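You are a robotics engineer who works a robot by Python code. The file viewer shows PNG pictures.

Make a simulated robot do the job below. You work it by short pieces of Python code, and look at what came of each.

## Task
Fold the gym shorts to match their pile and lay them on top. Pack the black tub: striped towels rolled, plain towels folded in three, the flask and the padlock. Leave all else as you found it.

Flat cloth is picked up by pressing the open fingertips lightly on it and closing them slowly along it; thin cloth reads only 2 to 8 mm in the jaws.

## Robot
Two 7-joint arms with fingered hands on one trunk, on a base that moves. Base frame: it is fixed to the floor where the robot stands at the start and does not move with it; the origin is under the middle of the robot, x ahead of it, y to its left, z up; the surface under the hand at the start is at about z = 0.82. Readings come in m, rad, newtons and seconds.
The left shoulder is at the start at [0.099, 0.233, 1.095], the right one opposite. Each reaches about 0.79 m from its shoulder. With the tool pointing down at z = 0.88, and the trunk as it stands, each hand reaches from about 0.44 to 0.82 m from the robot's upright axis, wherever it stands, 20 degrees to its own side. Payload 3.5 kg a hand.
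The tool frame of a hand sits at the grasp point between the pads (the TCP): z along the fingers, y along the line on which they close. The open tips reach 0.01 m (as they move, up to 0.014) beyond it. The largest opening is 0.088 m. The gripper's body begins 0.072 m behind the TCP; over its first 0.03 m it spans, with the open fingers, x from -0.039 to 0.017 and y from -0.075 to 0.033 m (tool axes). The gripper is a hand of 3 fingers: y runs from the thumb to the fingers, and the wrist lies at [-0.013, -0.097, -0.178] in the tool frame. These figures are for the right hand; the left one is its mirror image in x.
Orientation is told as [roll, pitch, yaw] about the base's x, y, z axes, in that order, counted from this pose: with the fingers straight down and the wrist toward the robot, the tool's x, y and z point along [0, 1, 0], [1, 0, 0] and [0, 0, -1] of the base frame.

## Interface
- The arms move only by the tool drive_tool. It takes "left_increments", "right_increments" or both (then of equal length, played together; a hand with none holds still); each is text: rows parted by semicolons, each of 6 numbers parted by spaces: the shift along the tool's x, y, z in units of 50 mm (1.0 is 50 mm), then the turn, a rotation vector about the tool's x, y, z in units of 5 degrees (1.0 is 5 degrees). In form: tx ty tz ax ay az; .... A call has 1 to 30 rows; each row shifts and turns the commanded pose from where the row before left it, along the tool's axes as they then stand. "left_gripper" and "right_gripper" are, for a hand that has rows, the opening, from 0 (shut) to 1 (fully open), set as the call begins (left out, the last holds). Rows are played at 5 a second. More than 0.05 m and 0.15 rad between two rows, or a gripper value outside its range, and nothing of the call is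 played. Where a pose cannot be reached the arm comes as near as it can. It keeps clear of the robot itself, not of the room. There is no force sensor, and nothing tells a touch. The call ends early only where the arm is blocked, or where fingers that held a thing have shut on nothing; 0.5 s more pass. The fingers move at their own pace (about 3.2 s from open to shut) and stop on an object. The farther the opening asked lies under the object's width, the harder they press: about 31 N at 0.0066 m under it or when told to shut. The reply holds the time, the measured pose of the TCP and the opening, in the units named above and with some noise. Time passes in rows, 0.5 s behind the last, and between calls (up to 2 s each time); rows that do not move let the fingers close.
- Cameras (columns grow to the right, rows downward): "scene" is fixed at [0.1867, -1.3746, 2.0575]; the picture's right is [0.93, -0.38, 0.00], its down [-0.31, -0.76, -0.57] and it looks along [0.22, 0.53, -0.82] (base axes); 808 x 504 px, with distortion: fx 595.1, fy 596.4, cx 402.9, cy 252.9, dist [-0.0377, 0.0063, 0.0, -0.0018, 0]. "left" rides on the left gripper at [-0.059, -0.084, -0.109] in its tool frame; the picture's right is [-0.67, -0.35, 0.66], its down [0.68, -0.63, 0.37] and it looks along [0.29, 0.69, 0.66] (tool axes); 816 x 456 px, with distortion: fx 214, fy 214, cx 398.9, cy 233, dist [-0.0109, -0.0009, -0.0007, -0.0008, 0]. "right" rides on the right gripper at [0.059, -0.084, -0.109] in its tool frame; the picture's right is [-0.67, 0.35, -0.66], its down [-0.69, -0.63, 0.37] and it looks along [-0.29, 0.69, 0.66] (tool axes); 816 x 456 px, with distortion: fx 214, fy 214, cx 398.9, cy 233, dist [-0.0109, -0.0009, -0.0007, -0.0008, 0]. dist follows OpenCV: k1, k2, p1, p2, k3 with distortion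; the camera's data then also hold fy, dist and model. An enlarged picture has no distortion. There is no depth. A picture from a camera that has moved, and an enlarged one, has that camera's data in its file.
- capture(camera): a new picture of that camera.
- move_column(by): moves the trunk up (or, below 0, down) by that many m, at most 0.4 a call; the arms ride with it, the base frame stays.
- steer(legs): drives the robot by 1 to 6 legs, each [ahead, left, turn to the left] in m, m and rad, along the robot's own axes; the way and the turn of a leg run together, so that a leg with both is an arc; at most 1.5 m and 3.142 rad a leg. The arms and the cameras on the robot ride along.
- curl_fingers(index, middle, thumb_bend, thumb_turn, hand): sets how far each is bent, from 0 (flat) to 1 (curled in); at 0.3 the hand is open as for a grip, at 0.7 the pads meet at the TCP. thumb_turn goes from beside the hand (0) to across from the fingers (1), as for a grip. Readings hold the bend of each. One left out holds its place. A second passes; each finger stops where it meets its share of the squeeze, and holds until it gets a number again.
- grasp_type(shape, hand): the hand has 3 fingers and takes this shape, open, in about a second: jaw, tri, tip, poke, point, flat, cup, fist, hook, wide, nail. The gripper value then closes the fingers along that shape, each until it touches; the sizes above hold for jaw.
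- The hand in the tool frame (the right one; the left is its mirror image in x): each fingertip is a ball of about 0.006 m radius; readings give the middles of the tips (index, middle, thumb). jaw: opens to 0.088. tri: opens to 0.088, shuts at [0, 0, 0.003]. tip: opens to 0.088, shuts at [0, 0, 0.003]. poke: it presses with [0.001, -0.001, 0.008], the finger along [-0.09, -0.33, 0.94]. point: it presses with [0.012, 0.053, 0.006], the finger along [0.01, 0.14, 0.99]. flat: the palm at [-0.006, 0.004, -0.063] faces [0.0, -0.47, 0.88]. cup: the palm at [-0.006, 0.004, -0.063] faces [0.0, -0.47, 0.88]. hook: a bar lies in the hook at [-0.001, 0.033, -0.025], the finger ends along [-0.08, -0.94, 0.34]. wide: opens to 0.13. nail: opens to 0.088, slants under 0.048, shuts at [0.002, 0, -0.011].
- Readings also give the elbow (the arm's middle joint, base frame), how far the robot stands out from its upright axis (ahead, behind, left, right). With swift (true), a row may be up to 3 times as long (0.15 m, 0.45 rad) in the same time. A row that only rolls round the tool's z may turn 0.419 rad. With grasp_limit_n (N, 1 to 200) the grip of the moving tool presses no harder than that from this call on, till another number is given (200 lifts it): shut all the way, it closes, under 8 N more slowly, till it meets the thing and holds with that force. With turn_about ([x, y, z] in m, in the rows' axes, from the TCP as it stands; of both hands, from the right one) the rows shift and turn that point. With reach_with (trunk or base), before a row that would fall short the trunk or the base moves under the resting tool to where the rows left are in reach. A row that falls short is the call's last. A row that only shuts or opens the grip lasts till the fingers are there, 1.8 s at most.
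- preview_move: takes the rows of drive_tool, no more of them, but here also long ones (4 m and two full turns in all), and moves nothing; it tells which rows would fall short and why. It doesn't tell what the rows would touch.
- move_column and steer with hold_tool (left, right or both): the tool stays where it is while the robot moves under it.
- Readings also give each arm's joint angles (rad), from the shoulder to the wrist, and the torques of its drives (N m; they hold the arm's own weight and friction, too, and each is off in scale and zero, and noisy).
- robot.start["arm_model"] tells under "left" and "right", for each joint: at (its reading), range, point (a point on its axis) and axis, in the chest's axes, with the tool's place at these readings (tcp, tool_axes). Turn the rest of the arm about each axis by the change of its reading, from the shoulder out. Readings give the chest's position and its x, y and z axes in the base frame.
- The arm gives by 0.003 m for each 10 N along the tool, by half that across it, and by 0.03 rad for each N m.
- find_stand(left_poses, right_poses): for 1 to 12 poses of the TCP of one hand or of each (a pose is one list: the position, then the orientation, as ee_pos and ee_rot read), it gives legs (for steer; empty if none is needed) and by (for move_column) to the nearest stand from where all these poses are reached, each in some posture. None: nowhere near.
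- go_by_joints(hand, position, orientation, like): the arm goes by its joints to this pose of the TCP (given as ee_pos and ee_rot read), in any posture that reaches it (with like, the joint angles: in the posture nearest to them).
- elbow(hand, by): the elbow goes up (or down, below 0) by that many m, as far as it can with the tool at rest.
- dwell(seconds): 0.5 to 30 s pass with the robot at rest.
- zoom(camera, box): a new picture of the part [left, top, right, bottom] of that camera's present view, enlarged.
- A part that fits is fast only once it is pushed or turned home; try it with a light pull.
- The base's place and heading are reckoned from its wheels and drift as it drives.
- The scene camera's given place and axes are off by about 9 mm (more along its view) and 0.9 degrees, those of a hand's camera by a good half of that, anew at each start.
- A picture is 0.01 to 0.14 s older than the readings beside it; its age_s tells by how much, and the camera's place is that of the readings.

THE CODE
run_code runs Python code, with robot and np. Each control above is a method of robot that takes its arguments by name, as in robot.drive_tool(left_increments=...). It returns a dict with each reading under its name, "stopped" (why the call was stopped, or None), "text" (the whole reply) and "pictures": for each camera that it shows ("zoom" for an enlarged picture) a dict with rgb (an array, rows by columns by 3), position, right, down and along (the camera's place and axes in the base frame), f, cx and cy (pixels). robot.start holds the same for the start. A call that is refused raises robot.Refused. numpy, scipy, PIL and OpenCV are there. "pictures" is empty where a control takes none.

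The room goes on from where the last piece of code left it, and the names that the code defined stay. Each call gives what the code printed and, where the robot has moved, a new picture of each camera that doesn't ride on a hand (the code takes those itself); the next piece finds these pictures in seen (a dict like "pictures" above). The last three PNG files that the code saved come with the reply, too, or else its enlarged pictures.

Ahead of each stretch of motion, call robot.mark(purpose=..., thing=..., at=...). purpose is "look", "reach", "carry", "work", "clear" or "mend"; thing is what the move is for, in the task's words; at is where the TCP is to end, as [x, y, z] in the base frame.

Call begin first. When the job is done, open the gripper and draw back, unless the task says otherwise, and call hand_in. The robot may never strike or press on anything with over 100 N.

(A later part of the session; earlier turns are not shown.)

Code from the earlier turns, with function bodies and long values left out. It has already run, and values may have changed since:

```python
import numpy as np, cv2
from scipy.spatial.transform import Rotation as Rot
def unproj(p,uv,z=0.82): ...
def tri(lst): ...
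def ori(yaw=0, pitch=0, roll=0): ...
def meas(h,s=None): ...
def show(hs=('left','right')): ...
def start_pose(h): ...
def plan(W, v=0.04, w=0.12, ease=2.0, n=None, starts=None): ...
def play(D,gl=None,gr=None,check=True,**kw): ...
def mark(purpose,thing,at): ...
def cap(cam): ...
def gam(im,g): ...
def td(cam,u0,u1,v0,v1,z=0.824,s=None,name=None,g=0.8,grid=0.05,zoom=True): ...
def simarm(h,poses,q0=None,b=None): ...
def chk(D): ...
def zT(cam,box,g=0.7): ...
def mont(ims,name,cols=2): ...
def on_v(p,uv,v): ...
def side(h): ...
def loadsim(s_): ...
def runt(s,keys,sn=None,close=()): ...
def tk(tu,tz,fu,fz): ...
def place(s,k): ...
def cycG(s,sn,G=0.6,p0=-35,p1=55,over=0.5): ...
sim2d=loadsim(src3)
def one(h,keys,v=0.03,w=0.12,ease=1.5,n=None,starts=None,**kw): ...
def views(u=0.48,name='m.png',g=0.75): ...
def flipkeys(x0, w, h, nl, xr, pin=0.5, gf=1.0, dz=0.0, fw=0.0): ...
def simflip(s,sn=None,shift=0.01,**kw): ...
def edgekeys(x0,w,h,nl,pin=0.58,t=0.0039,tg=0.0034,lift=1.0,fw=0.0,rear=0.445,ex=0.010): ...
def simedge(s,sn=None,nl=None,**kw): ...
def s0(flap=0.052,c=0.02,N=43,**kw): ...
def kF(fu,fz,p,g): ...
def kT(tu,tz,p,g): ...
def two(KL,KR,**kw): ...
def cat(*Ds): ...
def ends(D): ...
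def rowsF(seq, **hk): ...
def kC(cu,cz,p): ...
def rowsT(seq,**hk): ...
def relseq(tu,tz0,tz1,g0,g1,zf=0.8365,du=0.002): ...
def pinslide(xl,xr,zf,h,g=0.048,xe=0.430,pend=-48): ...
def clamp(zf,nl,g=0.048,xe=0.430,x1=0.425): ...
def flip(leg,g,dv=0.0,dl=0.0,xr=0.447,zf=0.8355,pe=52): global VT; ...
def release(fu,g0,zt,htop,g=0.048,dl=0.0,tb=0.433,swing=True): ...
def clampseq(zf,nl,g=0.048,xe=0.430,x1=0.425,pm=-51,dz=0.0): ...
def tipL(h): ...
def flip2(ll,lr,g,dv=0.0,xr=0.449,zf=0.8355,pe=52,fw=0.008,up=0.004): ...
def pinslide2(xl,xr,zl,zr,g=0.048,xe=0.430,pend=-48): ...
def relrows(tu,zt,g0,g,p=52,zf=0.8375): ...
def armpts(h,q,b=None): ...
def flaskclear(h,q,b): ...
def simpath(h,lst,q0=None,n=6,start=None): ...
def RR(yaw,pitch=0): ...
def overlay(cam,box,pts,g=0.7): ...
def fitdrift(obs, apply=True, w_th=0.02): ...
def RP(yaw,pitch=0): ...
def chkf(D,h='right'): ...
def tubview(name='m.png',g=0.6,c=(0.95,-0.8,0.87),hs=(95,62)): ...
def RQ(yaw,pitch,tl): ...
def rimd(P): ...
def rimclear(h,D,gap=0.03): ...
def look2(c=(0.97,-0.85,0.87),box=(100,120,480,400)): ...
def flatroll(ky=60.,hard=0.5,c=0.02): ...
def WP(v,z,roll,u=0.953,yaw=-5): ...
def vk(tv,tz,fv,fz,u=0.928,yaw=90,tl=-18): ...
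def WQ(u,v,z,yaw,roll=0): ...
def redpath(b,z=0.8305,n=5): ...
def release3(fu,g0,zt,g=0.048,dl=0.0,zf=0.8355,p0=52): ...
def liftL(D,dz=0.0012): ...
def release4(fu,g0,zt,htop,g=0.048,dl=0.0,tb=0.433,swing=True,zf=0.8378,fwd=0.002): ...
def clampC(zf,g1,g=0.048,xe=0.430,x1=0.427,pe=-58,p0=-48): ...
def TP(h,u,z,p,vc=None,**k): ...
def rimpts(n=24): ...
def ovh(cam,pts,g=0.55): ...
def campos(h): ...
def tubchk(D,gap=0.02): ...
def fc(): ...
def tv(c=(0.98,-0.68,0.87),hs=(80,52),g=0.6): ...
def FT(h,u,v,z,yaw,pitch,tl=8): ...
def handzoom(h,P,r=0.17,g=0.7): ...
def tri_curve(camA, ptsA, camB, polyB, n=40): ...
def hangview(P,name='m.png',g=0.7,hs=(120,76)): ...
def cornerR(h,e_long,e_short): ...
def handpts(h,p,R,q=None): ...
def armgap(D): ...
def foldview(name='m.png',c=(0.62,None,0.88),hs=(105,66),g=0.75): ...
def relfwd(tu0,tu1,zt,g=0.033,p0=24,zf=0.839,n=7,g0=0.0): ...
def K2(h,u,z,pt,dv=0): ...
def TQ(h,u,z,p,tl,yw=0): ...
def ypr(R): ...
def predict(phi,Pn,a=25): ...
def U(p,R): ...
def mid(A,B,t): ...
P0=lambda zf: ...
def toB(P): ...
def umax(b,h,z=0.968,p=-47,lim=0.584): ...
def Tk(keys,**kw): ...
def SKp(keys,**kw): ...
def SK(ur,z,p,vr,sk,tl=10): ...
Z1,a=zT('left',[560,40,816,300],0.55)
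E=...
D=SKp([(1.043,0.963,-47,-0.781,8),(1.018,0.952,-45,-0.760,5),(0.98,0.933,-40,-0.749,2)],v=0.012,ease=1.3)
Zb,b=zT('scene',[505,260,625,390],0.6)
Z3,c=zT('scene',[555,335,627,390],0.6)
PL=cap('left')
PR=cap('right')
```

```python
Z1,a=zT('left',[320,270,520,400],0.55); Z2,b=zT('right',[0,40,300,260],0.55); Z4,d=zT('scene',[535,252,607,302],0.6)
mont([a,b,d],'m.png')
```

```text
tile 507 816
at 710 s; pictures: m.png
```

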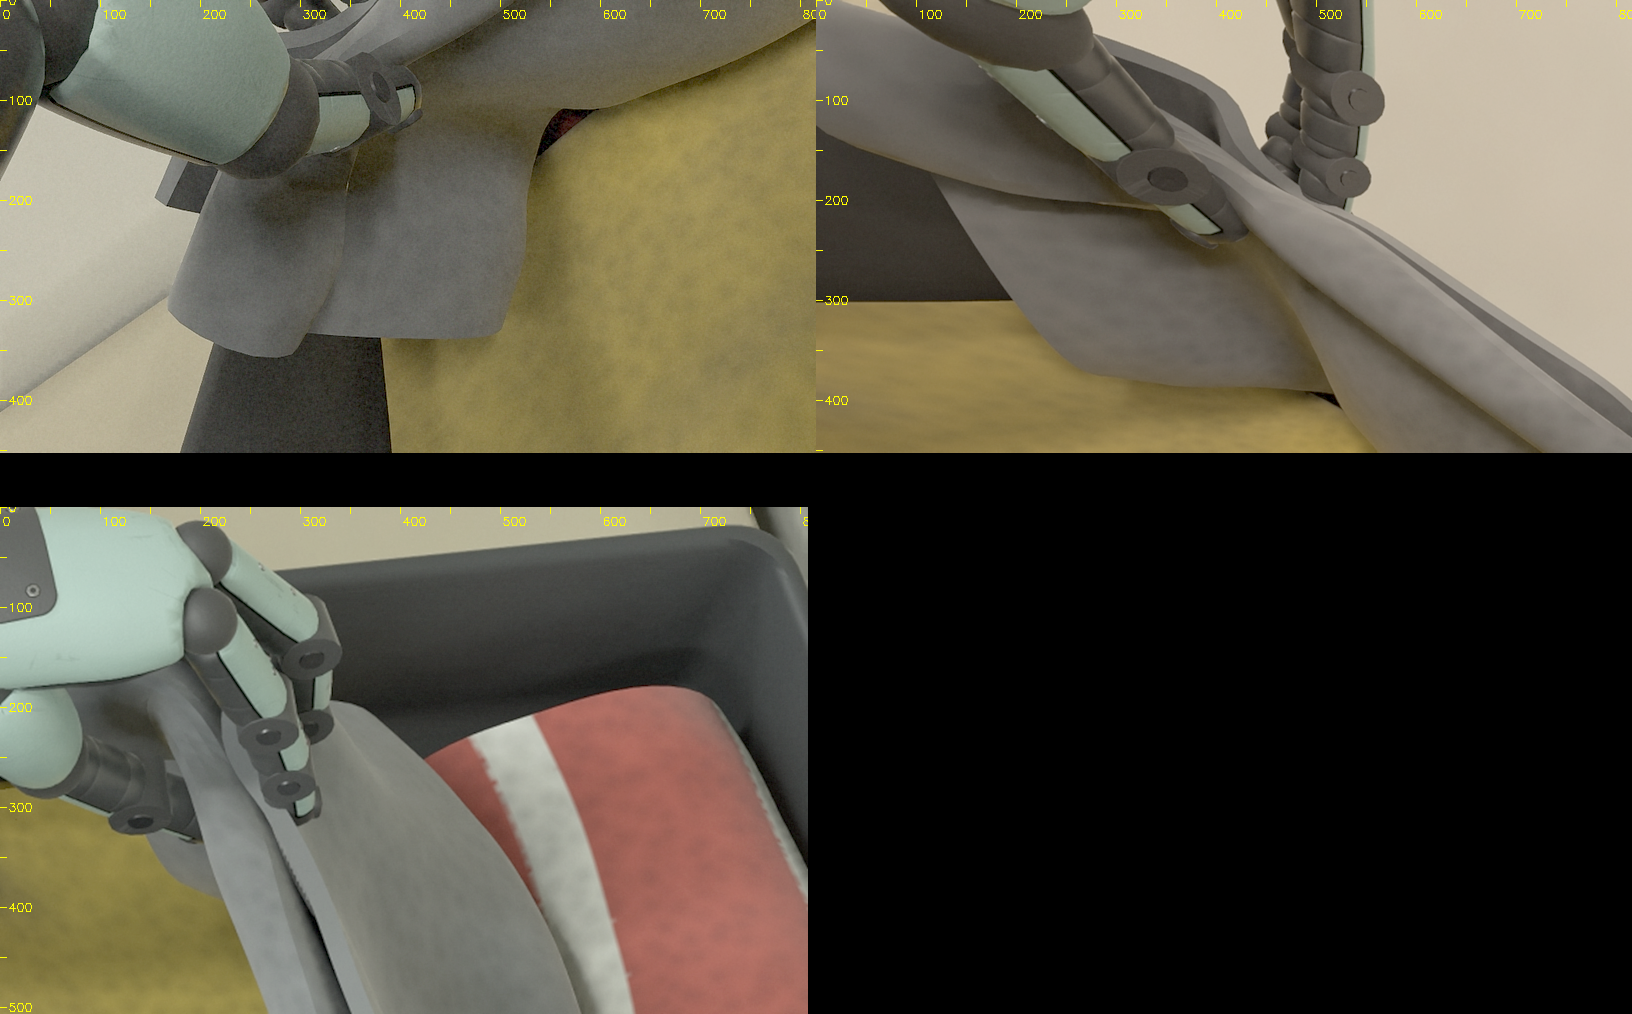

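```python
print(tri([(Z1,(500,332)),(Z2,(262,370))]))
print(tri([(Z1,(500,332)),(Z4,(165,370))]))
print(tri([(Z1,(535,165)),(Z2,(490,392))]))
A=tri_curve(Z1,[(440,339),(380,338),(310,333)],Z2,[(262,370),(200,298),(150,222),(120,175)])
print(unproj(Z1,[(500,332),(520,250),(535,165)],0.845).round(3))
print(unproj(Z2,[(262,370),(380,387),(490,392)],0.845).round(3))
```

```text
(array([ 0.9786, -0.5725,  0.8543]), [0.0006, 0.0006])
(array([ 0.9806, -0.5679,  0.8542]), [0.0043, 0.0043])
(array([ 1.0364, -0.5916,  0.8491]), [0.0009, 0.0009])
(440, 339) [ 0.979 -0.559  0.859] [227. 329.] miss 0.0001
(380, 338) [ 0.972 -0.552  0.873] [183. 273.] miss 0.0001
(310, 333) [ 0.966 -0.543  0.888] [137. 202.] miss 0.0001
[[ 0.989 -0.568  0.845]
 [ 1.011 -0.579  0.845]
 [ 1.041 -0.59   0.845]]
[[ 0.989 -0.562  0.845]
 [ 1.01  -0.576  0.845]
 [ 1.044 -0.587  0.845]]
at 710 s; pictures: none, as the robot has not moved
```

```python
def CP(c,R): return (np.array(c,float)-R[:,2]*0.003,R)
cr=start_pose('right')[0]+start_pose('right')[1][:,2]*0.003; print(cr)
cl=np.array([1.012,-0.6055,0.968]); print(np.linalg.norm(cl-cr))
D=plan({'left':[CP((0.987,-0.6,0.957),ori(-6,-36,-5)),CP(cl,ori(-18,-30,-1))]},v=0.012,w=0.08,ease=1.3); chk(D); armgap(D)
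print([round(float(np.linalg.norm(p+R[:,2]*0.003-cr)),3) for p,R in D['left']])
```

```text
[ 0.98  -0.749  0.933]
0.15113321937946003
left n 7 ikerr 0.000 low elbow [ 0.57 -0.37  1.01] low wrist [ 0.79 -0.56  1.01] low cam [ 0.83 -0.64  0.98] end q [ 1.73  0.33 -1.12  0.46  1.19 -0.51  0.52] end elbow [ 0.58 -0.43  1.08]
every row is in reach
gap between arms [0.023 0.027 0.031 0.039 0.048 0.057 0.06 ]
[0.152, 0.151, 0.151, 0.151, 0.151, 0.151, 0.151]
at 710 s; pictures: scene
```

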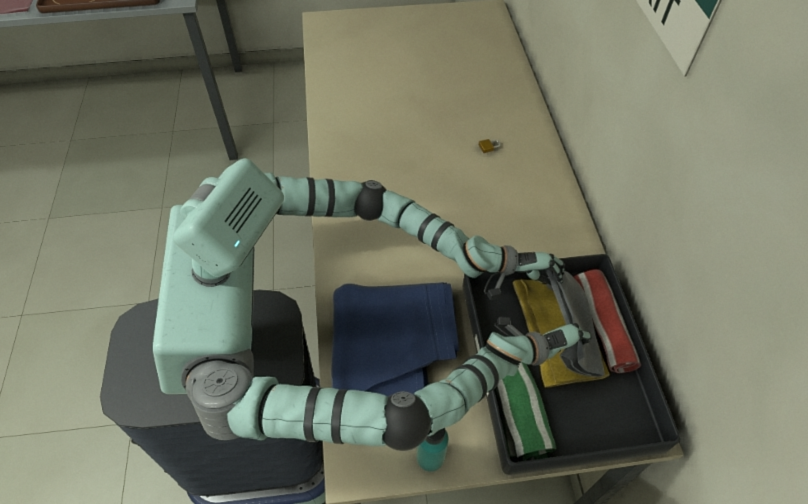

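```python
mark('mend','grey plain towel',D['left'][-1][0])
play(D); show()
Zb,b=zT('scene',[505,245,635,390],0.6)
PL=cap('left'); PR=cap('right'); Z4,d=zT('scene',[545,245,617,295],0.6)
mont([b,d,gam(PL['rgb'],0.6),gam(PR['rgb'],0.6)],'m.png')
```

```text
left [ 1.0125 -0.6046  0.971 ] ypr [-18.1 -30.   -0.9] gap 0.002  err(mm) [1.9 0.4 0.4] q [ 1.72  0.35 -1.09  0.51  1.14 -0.53  0.55] elbow [ 0.58 -0.42  1.08]
right [ 0.9772 -0.7483  0.9358] ypr [  0.3 -40.   10.4] gap 0.0006  err(mm) [-0.9  1.2  0.5] q [ 1.83  0.74 -1.87  1.18  0.22 -0.66  2.38] elbow [ 0.57 -0.94  1.12]
base [ 0.181 -0.622 -0.495] t 711.4 stopped None
tile 507 816
at 712 s; pictures: scene, m.png
```

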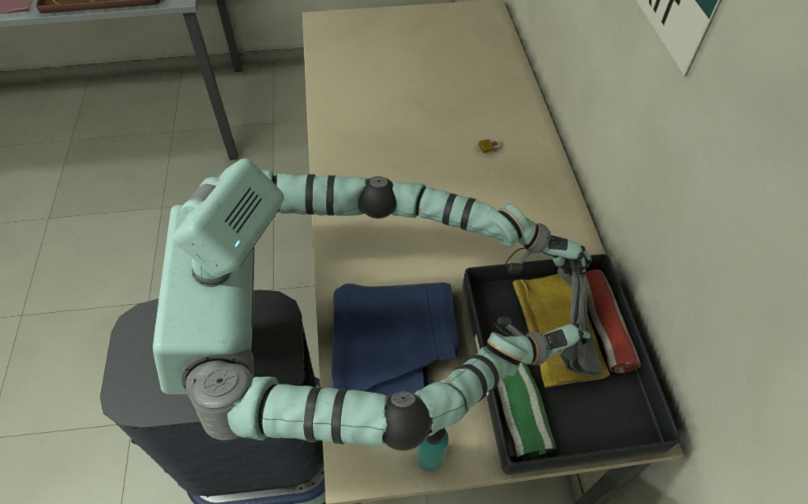

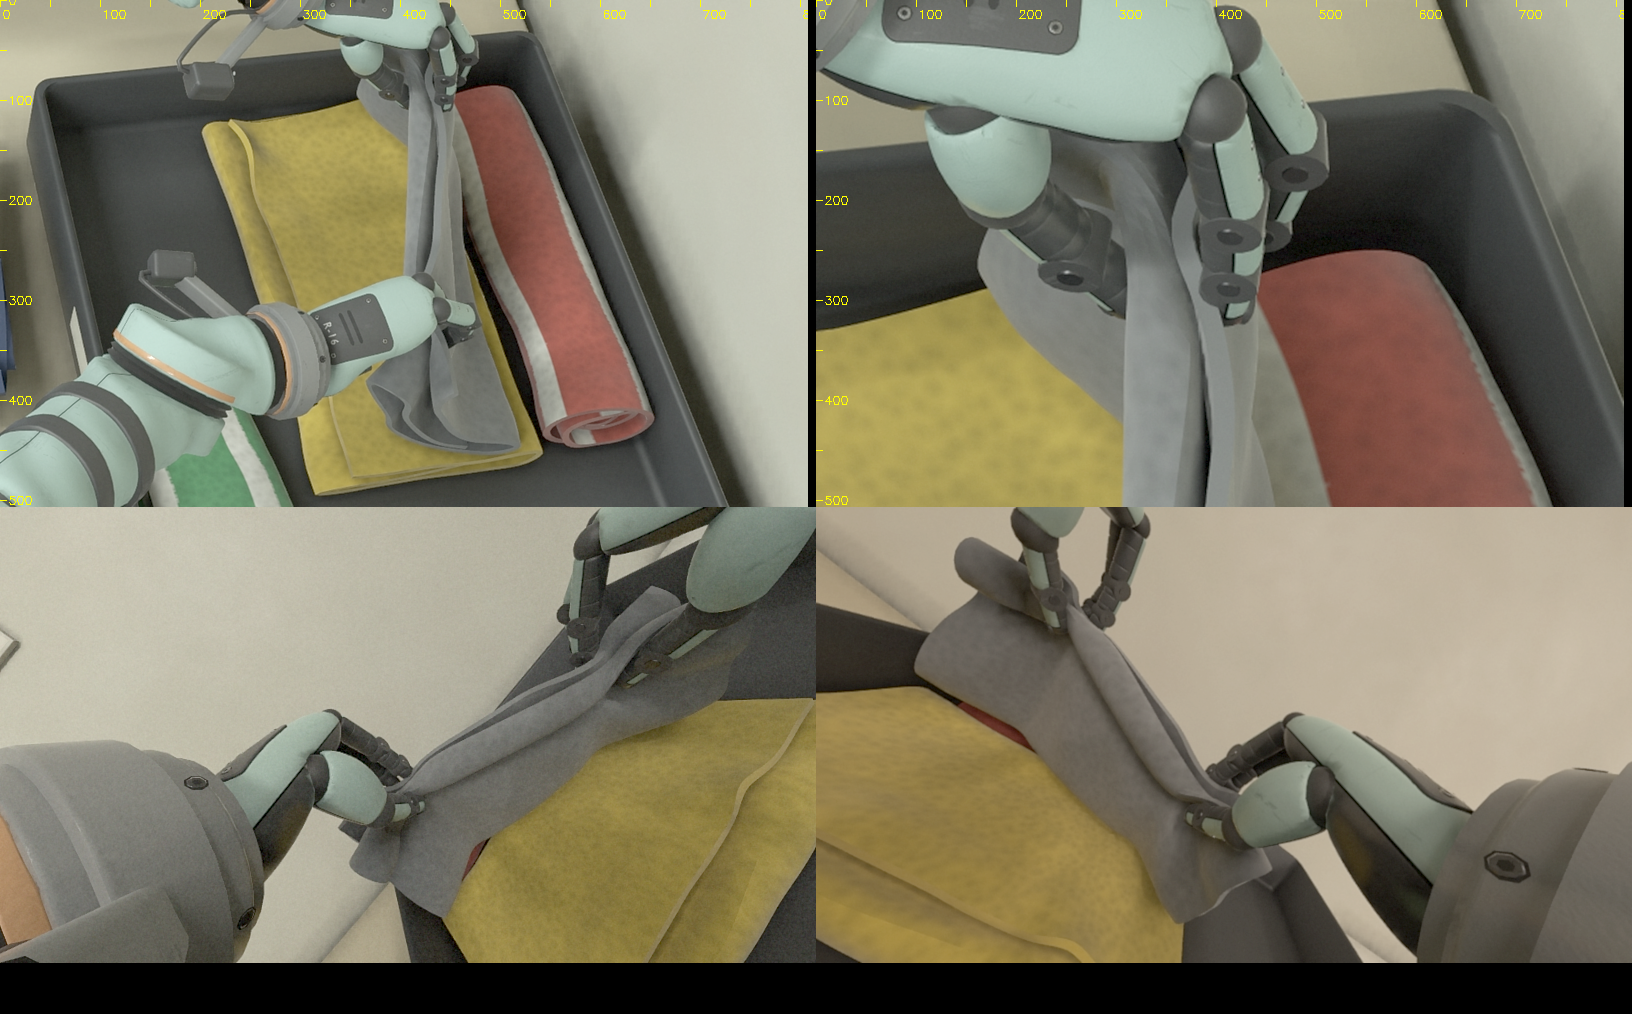

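```python
Z1,a=zT('left',[330,290,540,430],0.55); Z2,b=zT('right',[60,60,320,260],0.55); Z4,d=zT('scene',[545,245,617,295],0.6)
mont([a,b,d],'m.png')
print(tri([(PL,(443,411)),(PR,(102,165))]))
print(tri([(PL,(443,411)),(Z4,(165,265))]))
A=tri_curve(PL,[(462,375),(480,342),(520,313),(560,283)],PR,[(102,165),(140,193),(200,228),(230,260),(300,325)])
print(unproj(PL,[(443,411),(462,375),(480,342),(520,313),(560,283),(600,243)],0.85).round(3))
```

```text
tile 507 816
(array([ 1.008 , -0.5402,  0.8742]), [0.0003, 0.0003])
(array([ 1.0084, -0.5365,  0.8771]), [0.0047, 0.0047])
(462, 375) [ 1.027 -0.566  0.862] [155. 202.] miss 0.0003
(480, 342) [ 1.039 -0.598  0.858] [201. 229.] miss 0.0001
(520, 313) [ 1.025 -0.644  0.857] [235. 265.] miss 0.0001
(560, 283) [ 1.01  -0.684  0.862] [269. 297.] miss 0.0001
[[ 1.029 -0.528  0.85 ]
 [ 1.038 -0.562  0.85 ]
 [ 1.047 -0.597  0.85 ]
 [ 1.032 -0.645  0.85 ]
 [ 1.02  -0.688  0.85 ]
 [ 1.014 -0.738  0.85 ]]
at 712 s; pictures: m.png
```

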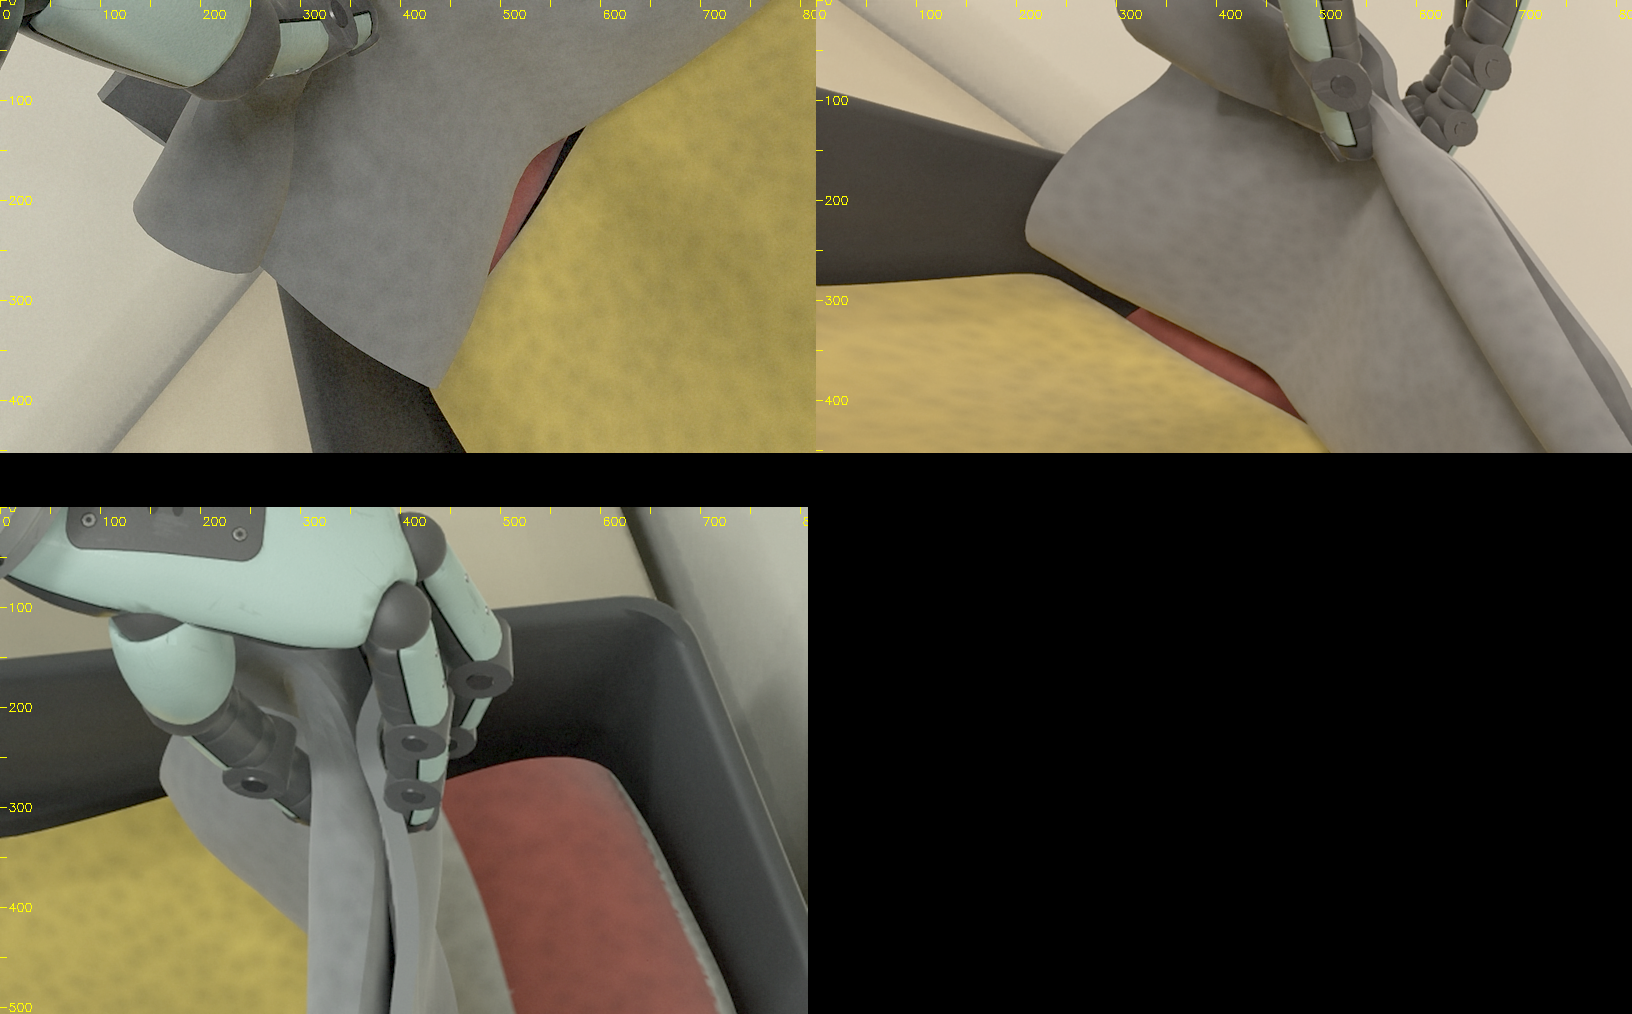

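```python
def LB(c,pitch,beta,far=(1.045,0.852),h='left'):
    d=np.array([far[0]-c[0],0,far[1]-c[2]]); d/=np.linalg.norm(d); sg=1 if h=='left' else -1
    return CP(c,Rot.from_rotvec(d*np.radians(beta)*sg).as_matrix()@ori(0,pitch,-10*sg))
W={'left':[LB((0.992,-0.601,0.95),-32,27),LB((0.968,-0.599,0.927),-34,28)],'right':[CP((0.975,-0.749,0.929),ori(0,-39,10)),CP((0.967,-0.749,0.921),ori(0,-37,10))]}
print([ypr(R) for p,R in W['left']])
D=plan(W,v=0.011,w=0.08,ease=1.3); chk(D); armgap(D); tubchk(D)
print([round(float(np.linalg.norm(a[0]-b[0])),3) for a,b in zip(D['left'],D['right'])])
```

```text
[array([-31.1, -28.6,   4.2]), array([-31.5, -28.5,  12.5])]
left n 7 ikerr 0.000 low elbow [ 0.58 -0.36  1.04] low wrist [ 0.81 -0.53  1.04] low cam [ 0.82 -0.61  0.97] end q [ 1.56  0.53 -1.12  0.98  0.81 -0.65  0.77] end elbow [ 0.58 -0.36  1.04]
right n 7 ikerr 0.000 low elbow [ 0.57 -0.94  1.12] low wrist [ 0.78 -0.79  1.  ] low cam [ 0.83 -0.71  0.97] end q [ 1.83  0.75 -1.9   1.21  0.3  -0.66  2.35] end elbow [ 0.57 -0.94  1.12]
every row is in reach
gap between arms [0.062 0.066 0.071 0.067 0.061 0.056 0.055]
flask clearance [0.03 0.03 0.03]
rim clearance cam,forearm,flange,fingers [0.069 0.106 0.09  0.076] [6 6 6 6]
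rim clearance cam,forearm,flange,fingers [0.066 0.07  0.071 0.12 ] [6 6 6 6]
[0.152, 0.152, 0.152, 0.151, 0.151, 0.151, 0.151]
at 712 s; pictures: scene
```

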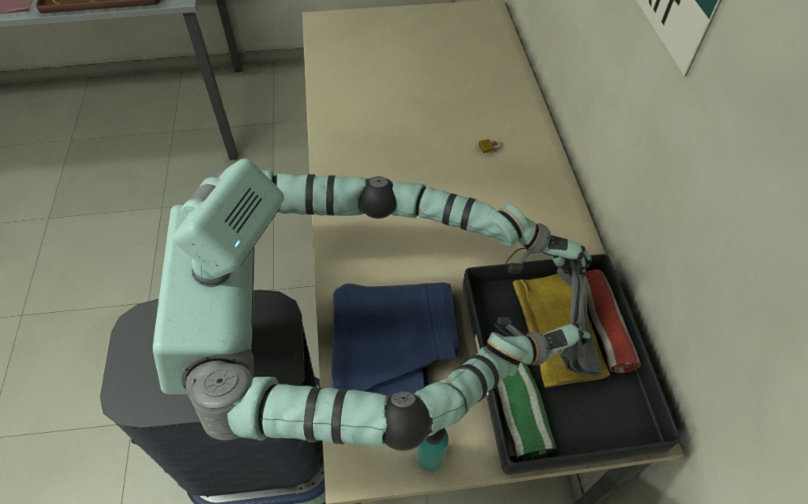

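```python
mark('carry','grey plain towel',(0.937,-0.749,0.871))
play(D); show(); fc()
Zb,b=zT('scene',[505,245,635,390],0.6)
PL=cap('left'); PR=cap('right'); Z4,d=zT('scene',[540,250,612,300],0.6)
mont([b,d,gam(PL['rgb'],0.6),gam(PR['rgb'],0.6)],'m.png')
```

```text
left [ 0.9669 -0.5985  0.9316] ypr [-31.4 -28.8  12.2] gap 0.002  err(mm) [0.4 0.4 2. ] q [ 1.58  0.56 -1.17  1.01  0.81 -0.64  0.83] elbow [ 0.58 -0.35  1.05]
right [ 0.9644 -0.7485  0.9241] ypr [  0.1 -37.4  10.1] gap 0.0006  err(mm) [-0.8  1.   0.7] q [ 1.83  0.76 -1.88  1.24  0.29 -0.68  2.35] elbow [ 0.57 -0.95  1.13]
base [ 0.181 -0.622 -0.495] t 713.7 stopped None
flask clearance now 0.026
tile 507 816
at 714 s; pictures: scene, m.png
```

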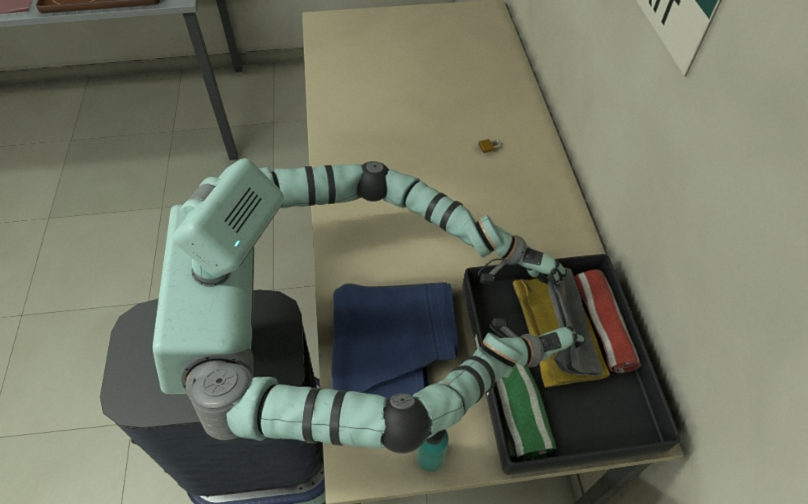

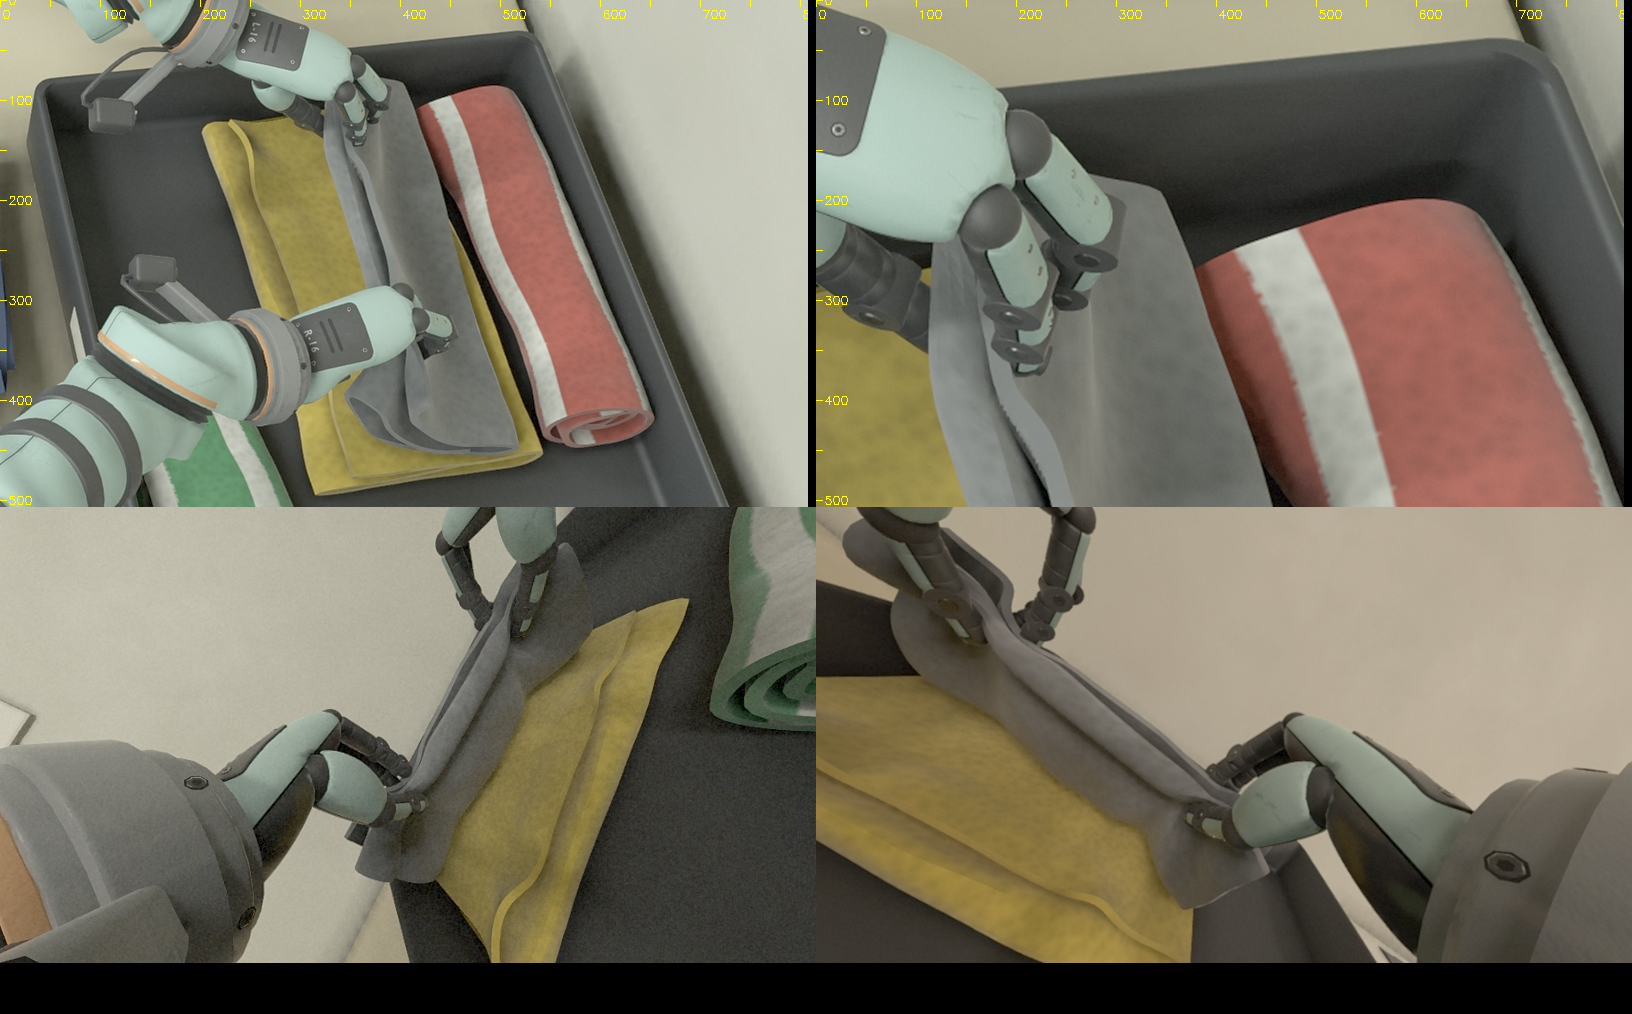

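```python
show()
print(unproj(Zb,[(403,85),(440,190),(480,320),(518,445)],0.86).round(3))
print('green flank',tri([(PL,(712,200)),(Zb,(255,425))]))
W={'left':[LB((0.948,-0.598,0.903),-32,20),LB((0.936,-0.597,0.882),-29,12),LB((0.931,-0.597,0.870),-26,8)],
   'right':[CP((0.949,-0.749,0.901),ori(0,-33,9)),CP((0.938,-0.749,0.881),ori(0,-29,7)),CP((0.933,-0.749,0.869),ori(0,-26,6))]}
print([ypr(R) for p,R in W['left']])
D=plan(W,v=0.011,w=0.09,ease=1.3); chk(D); armgap(D); tubchk(D,0.008)
A_,B_,rad=sim2d.hand(0.933,0.869,-26,0.008); print(np.c_[A_,B_,rad].round(3))
td('scene',0.78,1.16,-0.98,-0.48,z=0.855,s=2200,g=0.6,name='t0.png');
```

```text
left [ 0.9669 -0.5985  0.9316] ypr [-31.4 -28.8  12.2] gap 0.002  err(mm) [0.4 0.4 2. ] q [ 1.58  0.56 -1.17  1.01  0.81 -0.64  0.83] elbow [ 0.58 -0.35  1.05]
right [ 0.9644 -0.7485  0.9241] ypr [  0.1 -37.4  10.1] gap 0.0006  err(mm) [-0.8  1.   0.7] q [ 1.83  0.76 -1.88  1.24  0.29 -0.68  2.35] elbow [ 0.57 -0.95  1.13]
base [ 0.181 -0.622 -0.495] t 713.7 stopped None
[[ 1.05  -0.519  0.86 ]
 [ 1.05  -0.606  0.86 ]
 [ 1.046 -0.705  0.86 ]
 [ 1.043 -0.792  0.86 ]]
green flank (array([ 0.8998, -0.7332,  0.7995]), [0.0002, 0.0002])
[array([-19.7, -28.9,  10.2]), array([ -9.5, -28. ,   3.1]), array([ -5.1, -25.6,  -1.2])]
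left n 8 ikerr 0.000 low elbow [ 0.57 -0.36  0.99] low wrist [ 0.77 -0.57  0.99] low cam [ 0.8  -0.64  0.94] end q [ 1.4   0.46 -1.01  1.15  0.55 -1.07  1.43] end elbow [ 0.57 -0.36  0.99]
right n 8 ikerr 0.000 low elbow [ 0.57 -0.94  1.12] low wrist [ 0.77 -0.78  0.99] low cam [ 0.81 -0.7   0.94] end q [ 1.88  0.71 -2.03  1.28  0.6  -0.68  2.22] end elbow [ 0.57 -0.93  1.13]
every row is in reach
gap between arms [0.051 0.043 0.034 0.027 0.021 0.015 0.011 0.01 ]
flask clearance [0.02 0.02 0.02]
rim clearance cam,forearm,flange,fingers [0.029 0.059 0.044 0.07 ] [7 7 7 6]
rim clearance cam,forearm,flange,fingers [0.032 0.055 0.041 0.083] [7 7 7 7]
[[0.926 0.942 0.949 0.904 0.008]
 [0.949 0.904 0.948 0.882 0.007]
 [0.948 0.882 0.943 0.871 0.006]
 [0.882 0.924 0.891 0.887 0.011]
 [0.891 0.887 0.91  0.867 0.007]
 [0.91  0.867 0.925 0.862 0.006]]
at 714 s; pictures: scene, t0.png
```

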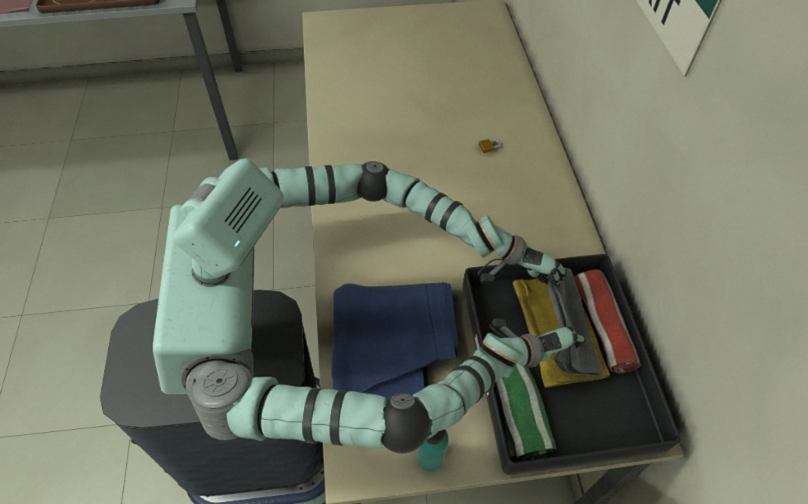

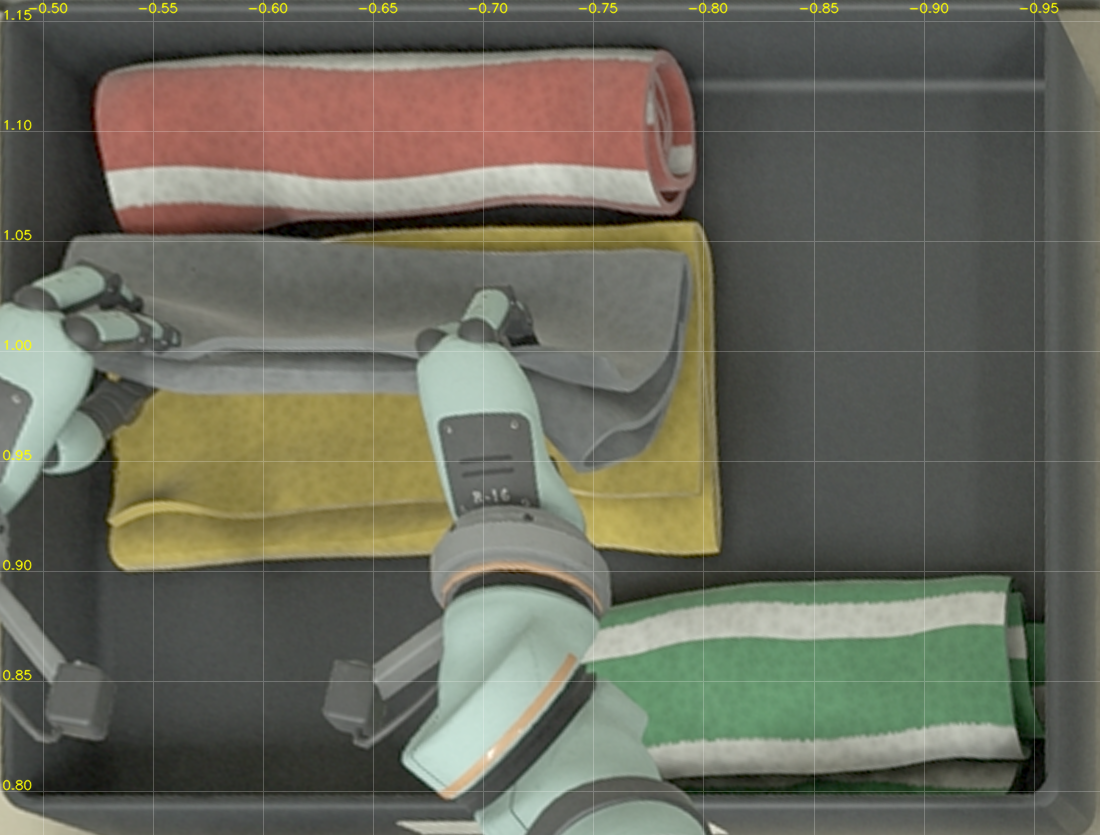

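```python
W={'left':[LB((0.952,-0.598,0.904),-32,19),LB((0.942,-0.597,0.883),-29,10),LB((0.938,-0.597,0.871),-26,3)],
   'right':[CP((0.951,-0.749,0.901),ori(0,-33,10)),CP((0.941,-0.749,0.881),ori(0,-29,10)),CP((0.937,-0.749,0.870),ori(0,-26,9))]}
D=plan(W,v=0.011,w=0.09,ease=1.3); chk(D); armgap(D); tubchk(D,0.008)
mark('carry','grey plain towel',D['right'][-1][0])
play(D); show(); fc()
Zb,b=zT('scene',[490,255,630,400],0.6)
PL=cap('left'); PR=cap('right')
td('scene',0.78,1.16,-0.98,-0.48,z=0.855,s=2000,g=0.6,name='t0.png')
mont([b,gam(PL['rgb'],0.6),gam(PR['rgb'],0.6)],'m.png')
```

```text
left n 8 ikerr 0.000 low elbow [ 0.57 -0.36  0.99] low wrist [ 0.77 -0.56  0.99] low cam [ 0.81 -0.64  0.94] end q [ 1.39  0.46 -0.98  1.12  0.54 -1.    1.45] end elbow [ 0.57 -0.36  0.99]
right n 8 ikerr 0.000 low elbow [ 0.57 -0.94  1.12] low wrist [ 0.77 -0.79  0.99] low cam [ 0.81 -0.71  0.94] end q [ 1.87  0.73 -2.01  1.26  0.54 -0.61  2.24] end elbow [ 0.57 -0.94  1.13]
every row is in reach
gap between arms [0.051 0.043 0.034 0.028 0.024 0.021 0.02  0.02 ]
flask clearance [0.02 0.02 0.02]
rim clearance cam,forearm,flange,fingers [0.035 0.056 0.045 0.069] [6 7 7 7]
rim clearance cam,forearm,flange,fingers [0.035 0.054 0.043 0.087] [7 7 7 7]
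left [ 0.9361 -0.5962  0.8743] ypr [ -1.7 -26.2  -6.7] gap 0.0017  err(mm) [-0.6  0.4  0.6] q [ 1.37  0.47 -0.96  1.15  0.52 -1.03  1.46] elbow [ 0.56 -0.35  0.99]
right [ 0.9349 -0.7482  0.8734] ypr [  0.1 -26.2   8.9] gap 0.0006  err(mm) [-0.8  1.2  0.7] q [ 1.88  0.73 -2.01  1.28  0.54 -0.63  2.25] elbow [ 0.57 -0.94  1.13]
base [ 0.181 -0.622 -0.495] t 716.0 stopped None
flask clearance now 0.024
tile 507 816
at 716 s; pictures: scene, t0.png, m.png
```

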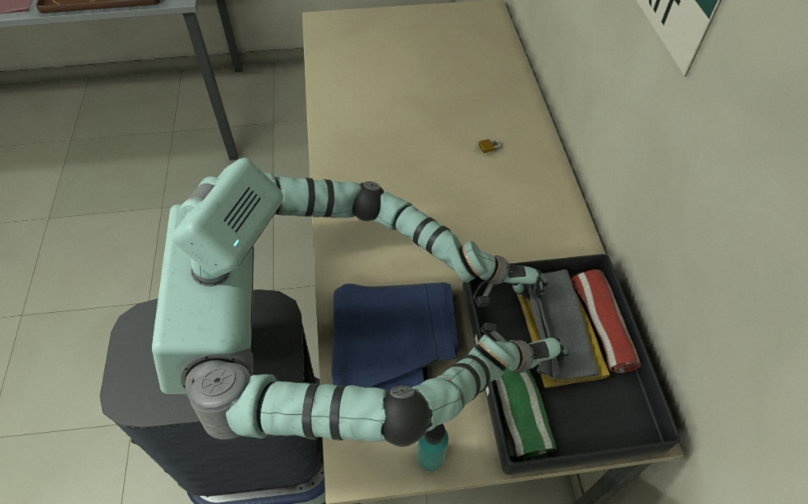

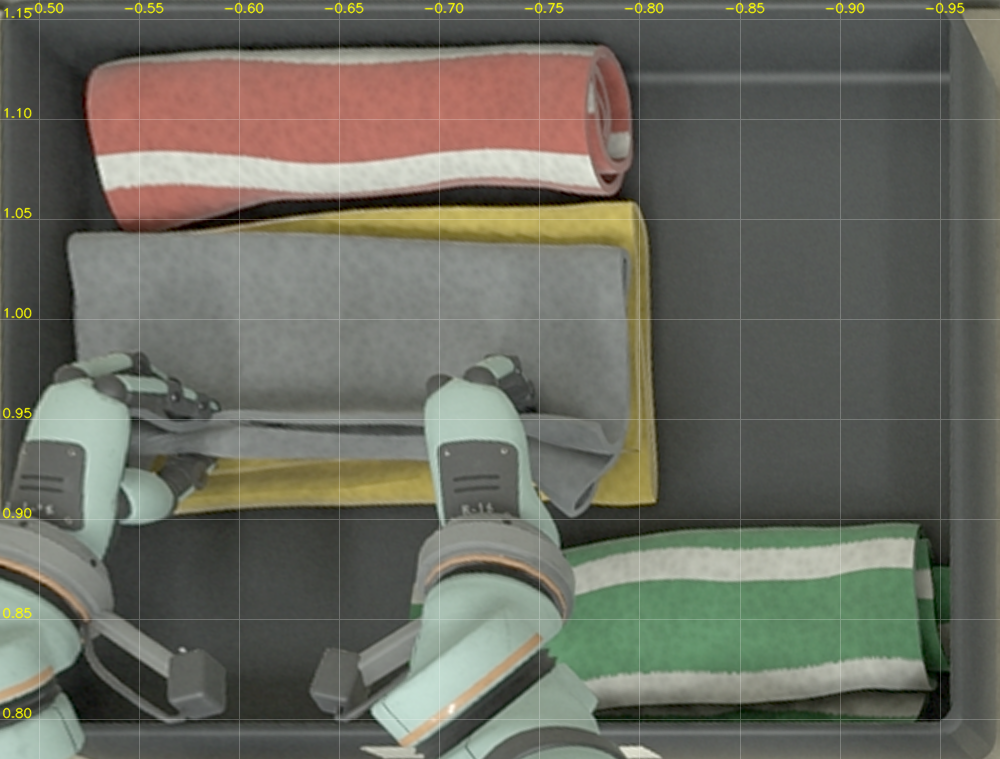

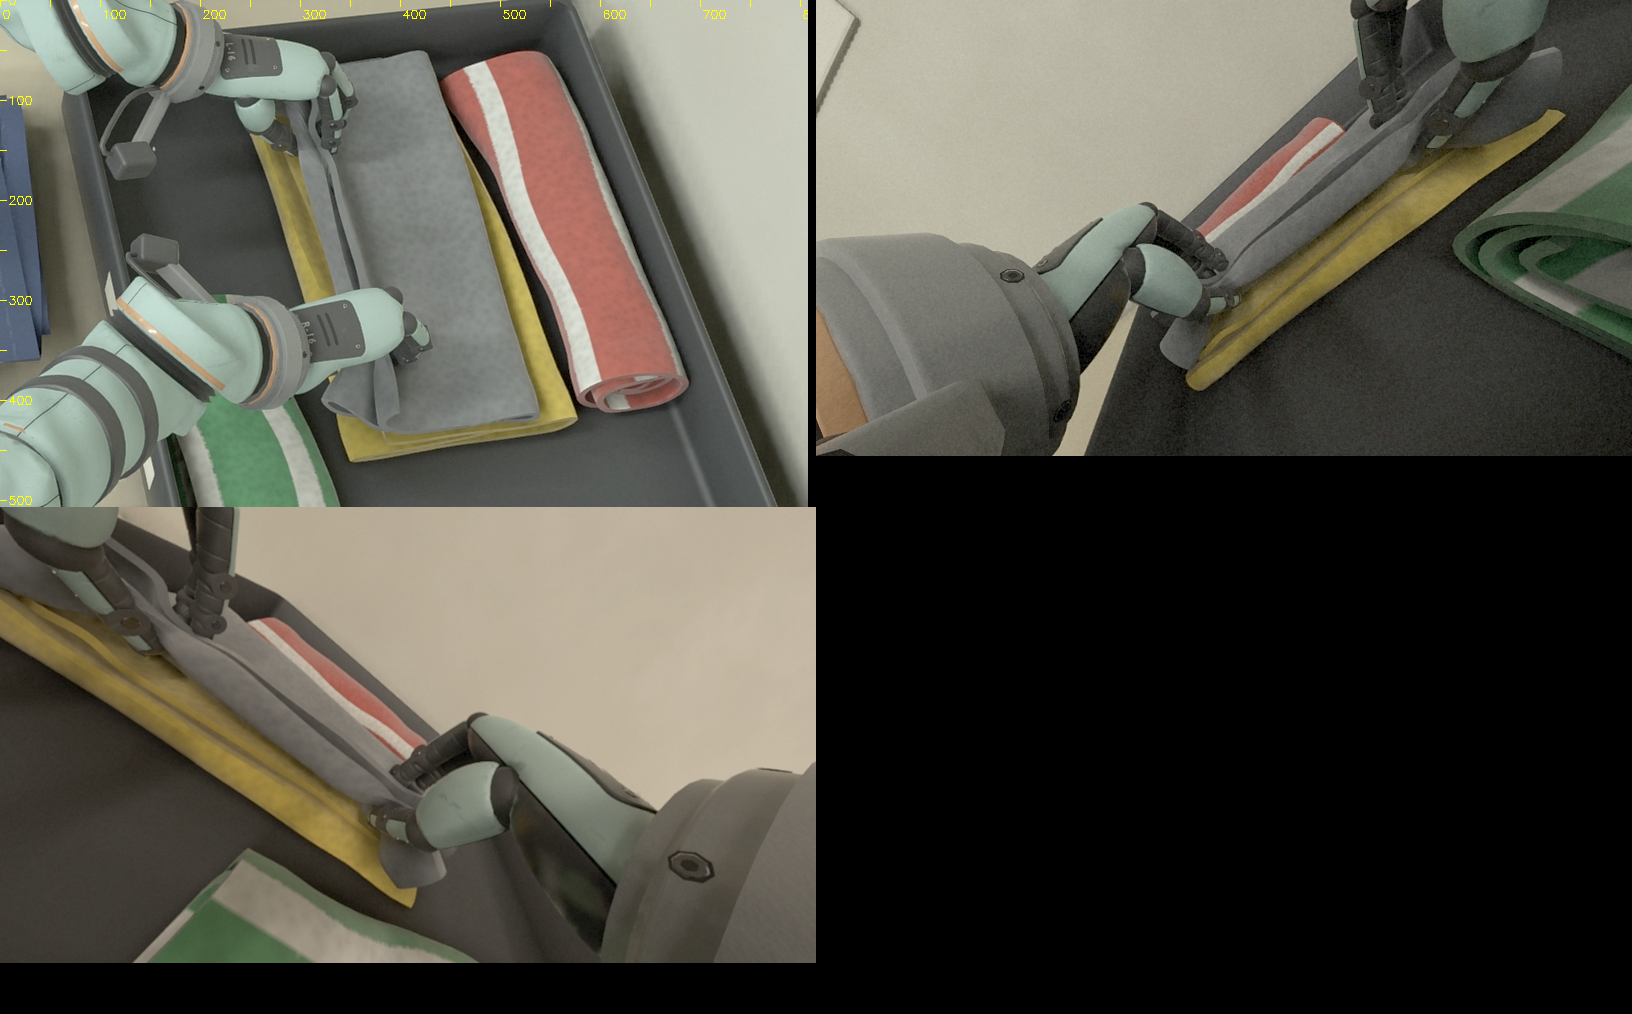

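```python
KK={}
for h,tl in (('left',-8),('right',8)):
    p0,R0=start_pose(h); tu0=p0[0]-0.004; tz0=p0[2]-0.0053
    ks=[(p0,R0),(p0+[0,0,0.0005],R0)]
    for k in range(1,11):
        g=min(0.052,0.0055*k); L=g+0.012; tu=tu0-0.95*g; tz=tz0+0.001
        p=max(-26,-np.degrees(np.arcsin(0.0115/L)))
        u,z,p=kT(tu,tz,p,g); ks.append((np.array([u,p0[1],z]),ori(0,p,tl)))
    KK[h]=ks
print([(p.round(3).tolist(),ypr(R)[1]) for p,R in KK['right']])
chk(KK); armgap(KK); tubchk(KK,0.04)
print(np.array([e[0] for e in simarm('right',KK['right'])]).round(2)[[0,4,8,11]])
p=KK['right'][-1][0]; A_,B_,rad=sim2d.hand(p[0],p[2],ypr(KK['right'][-1][1])[1],0.052); print(np.c_[A_,B_,rad].round(3))
```

```text
[([0.936, -0.749, 0.873], np.float64(-26.0)), ([0.936, -0.749, 0.873], np.float64(-26.0)), ([0.933, -0.749, 0.875], np.float64(-26.0)), ([0.93, -0.749, 0.876], np.float64(-26.0)), ([0.928, -0.749, 0.877], np.float64(-23.8)), ([0.926, -0.749, 0.877], np.float64(-19.8)), ([0.924, -0.749, 0.877], np.float64(-16.9)), ([0.921, -0.749, 0.877], np.float64(-14.8)), ([0.919, -0.749, 0.877], np.float64(-13.2)), ([0.917, -0.749, 0.877], np.float64(-11.9)), ([0.914, -0.749, 0.877], np.float64(-10.8)), ([0.913, -0.749, 0.877], np.float64(-10.4))]
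left n 12 ikerr 0.000 low elbow [ 0.57 -0.36  0.99] low wrist [ 0.77 -0.56  0.99] low cam [ 0.81 -0.64  0.94] end q [ 1.45  0.44 -0.9   1.07  0.94 -1.24  1.32] end elbow [ 0.57 -0.37  1.01]
right n 12 ikerr 0.000 low elbow [ 0.57 -0.93  1.13] low wrist [ 0.77 -0.79  0.99] low cam [ 0.81 -0.71  0.94] end q [ 2.12  0.6  -2.4   1.2   1.37 -0.32  1.69] end elbow [ 0.57 -0.89  1.19]
every row is in reach
gap between arms [0.02  0.02  0.016 0.016 0.016 0.016 0.016 0.016 0.016 0.016 0.016 0.016]
flask clearance [0.02 0.02 0.06 0.07]
rim clearance cam,forearm,flange,fingers [0.035 0.056 0.045 0.069] [0 0 0 0]
rim clearance cam,forearm,flange,fingers [0.035 0.054 0.043 0.068] [ 0  0  0 11]
[[ 1.87  0.72 -2.02  1.26  0.53 -0.6   2.24]
 [ 1.92  0.72 -2.06  1.29  0.64 -0.61  2.2 ]
 [ 2.08  0.62 -2.33  1.21  1.16 -0.37  1.85]
 [ 2.12  0.6  -2.4   1.2   1.37 -0.32  1.69]]
[[0.926 0.95  0.948 0.913 0.008]
 [0.948 0.913 0.948 0.891 0.007]
 [0.948 0.891 0.945 0.88  0.006]
 [0.879 0.944 0.872 0.907 0.011]
 [0.872 0.907 0.876 0.881 0.007]
 [0.876 0.881 0.882 0.869 0.006]]
at 716 s; pictures: scene
```

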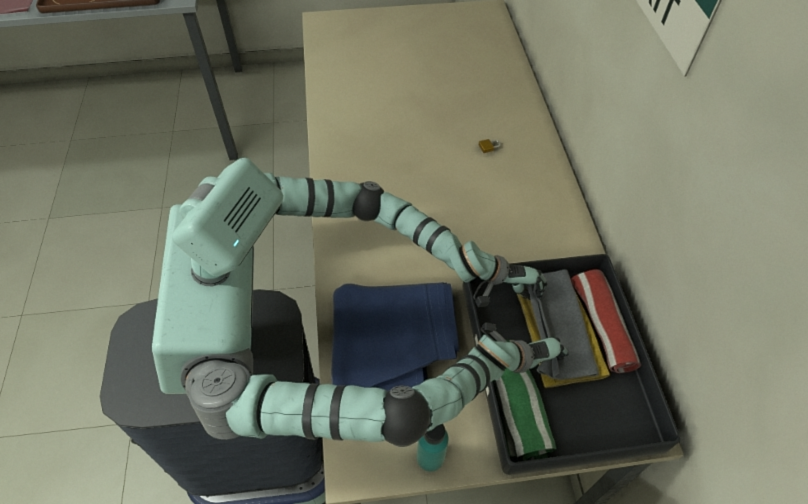

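```python
KK={}
for h,tl in (('left',-8),('right',9)):
    p0,R0=start_pose(h); tu0=p0[0]-0.004; tz0=p0[2]-0.0053
    ks=[(p0,R0),(p0+[0,0,0.0005],R0)]
    for k in range(1,11):
        g=min(0.052,0.0055*k); L=g+0.012; tu=tu0-0.95*g; tz=tz0+0.001+0.0002*k
        p=min(-18,max(-26,-np.degrees(np.arcsin(0.0115/L))))
        u,z,p=kT(tu,tz,p,g); ks.append((np.array([u,p0[1]+(0.0004*k if h=='left' else 0),z]),ori(0,p,tl)))
    KK[h]=ks
armgap(KK); chkf(KK)
mark('clear','grey plain towel',KK['right'][-1][0])
play(KK,gl=0.052/0.088,gr=0.052/0.088); show(); fc()
Zb,b=zT('scene',[490,255,630,400],0.6)
PL=cap('left'); PR=cap('right')
td('scene',0.78,1.16,-0.98,-0.48,z=0.855,s=2000,g=0.6,name='t0.png')
mont([b,gam(PL['rgb'],0.6),gam(PR['rgb'],0.6)],'m.png')
```

```text
gap between arms [0.02  0.02  0.019 0.019 0.02  0.02  0.02  0.021 0.021 0.022 0.022 0.022]
flask clearance [0.02 0.02 0.05 0.05]
left [ 0.9124 -0.592   0.8839] ypr [  0.3 -18.   -8.2] gap 0.0513  err(mm) [-0.4  0.7 -0.2] q [ 1.39  0.51 -0.93  1.24  0.77 -1.21  1.46] elbow [ 0.57 -0.34  1.  ]
right [ 0.9115 -0.749   0.883 ] ypr [  0.  -18.1   9.2] gap 0.0522  err(mm) [-0.3  0.5 -0.1] q [ 2.    0.76 -2.11  1.36  0.84 -0.56  2.06] elbow [ 0.56 -0.94  1.17]
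base [ 0.181 -0.622 -0.495] t 719.7 stopped None
flask clearance now 0.049
tile 507 816
at 720 s; pictures: scene, t0.png, m.png
```

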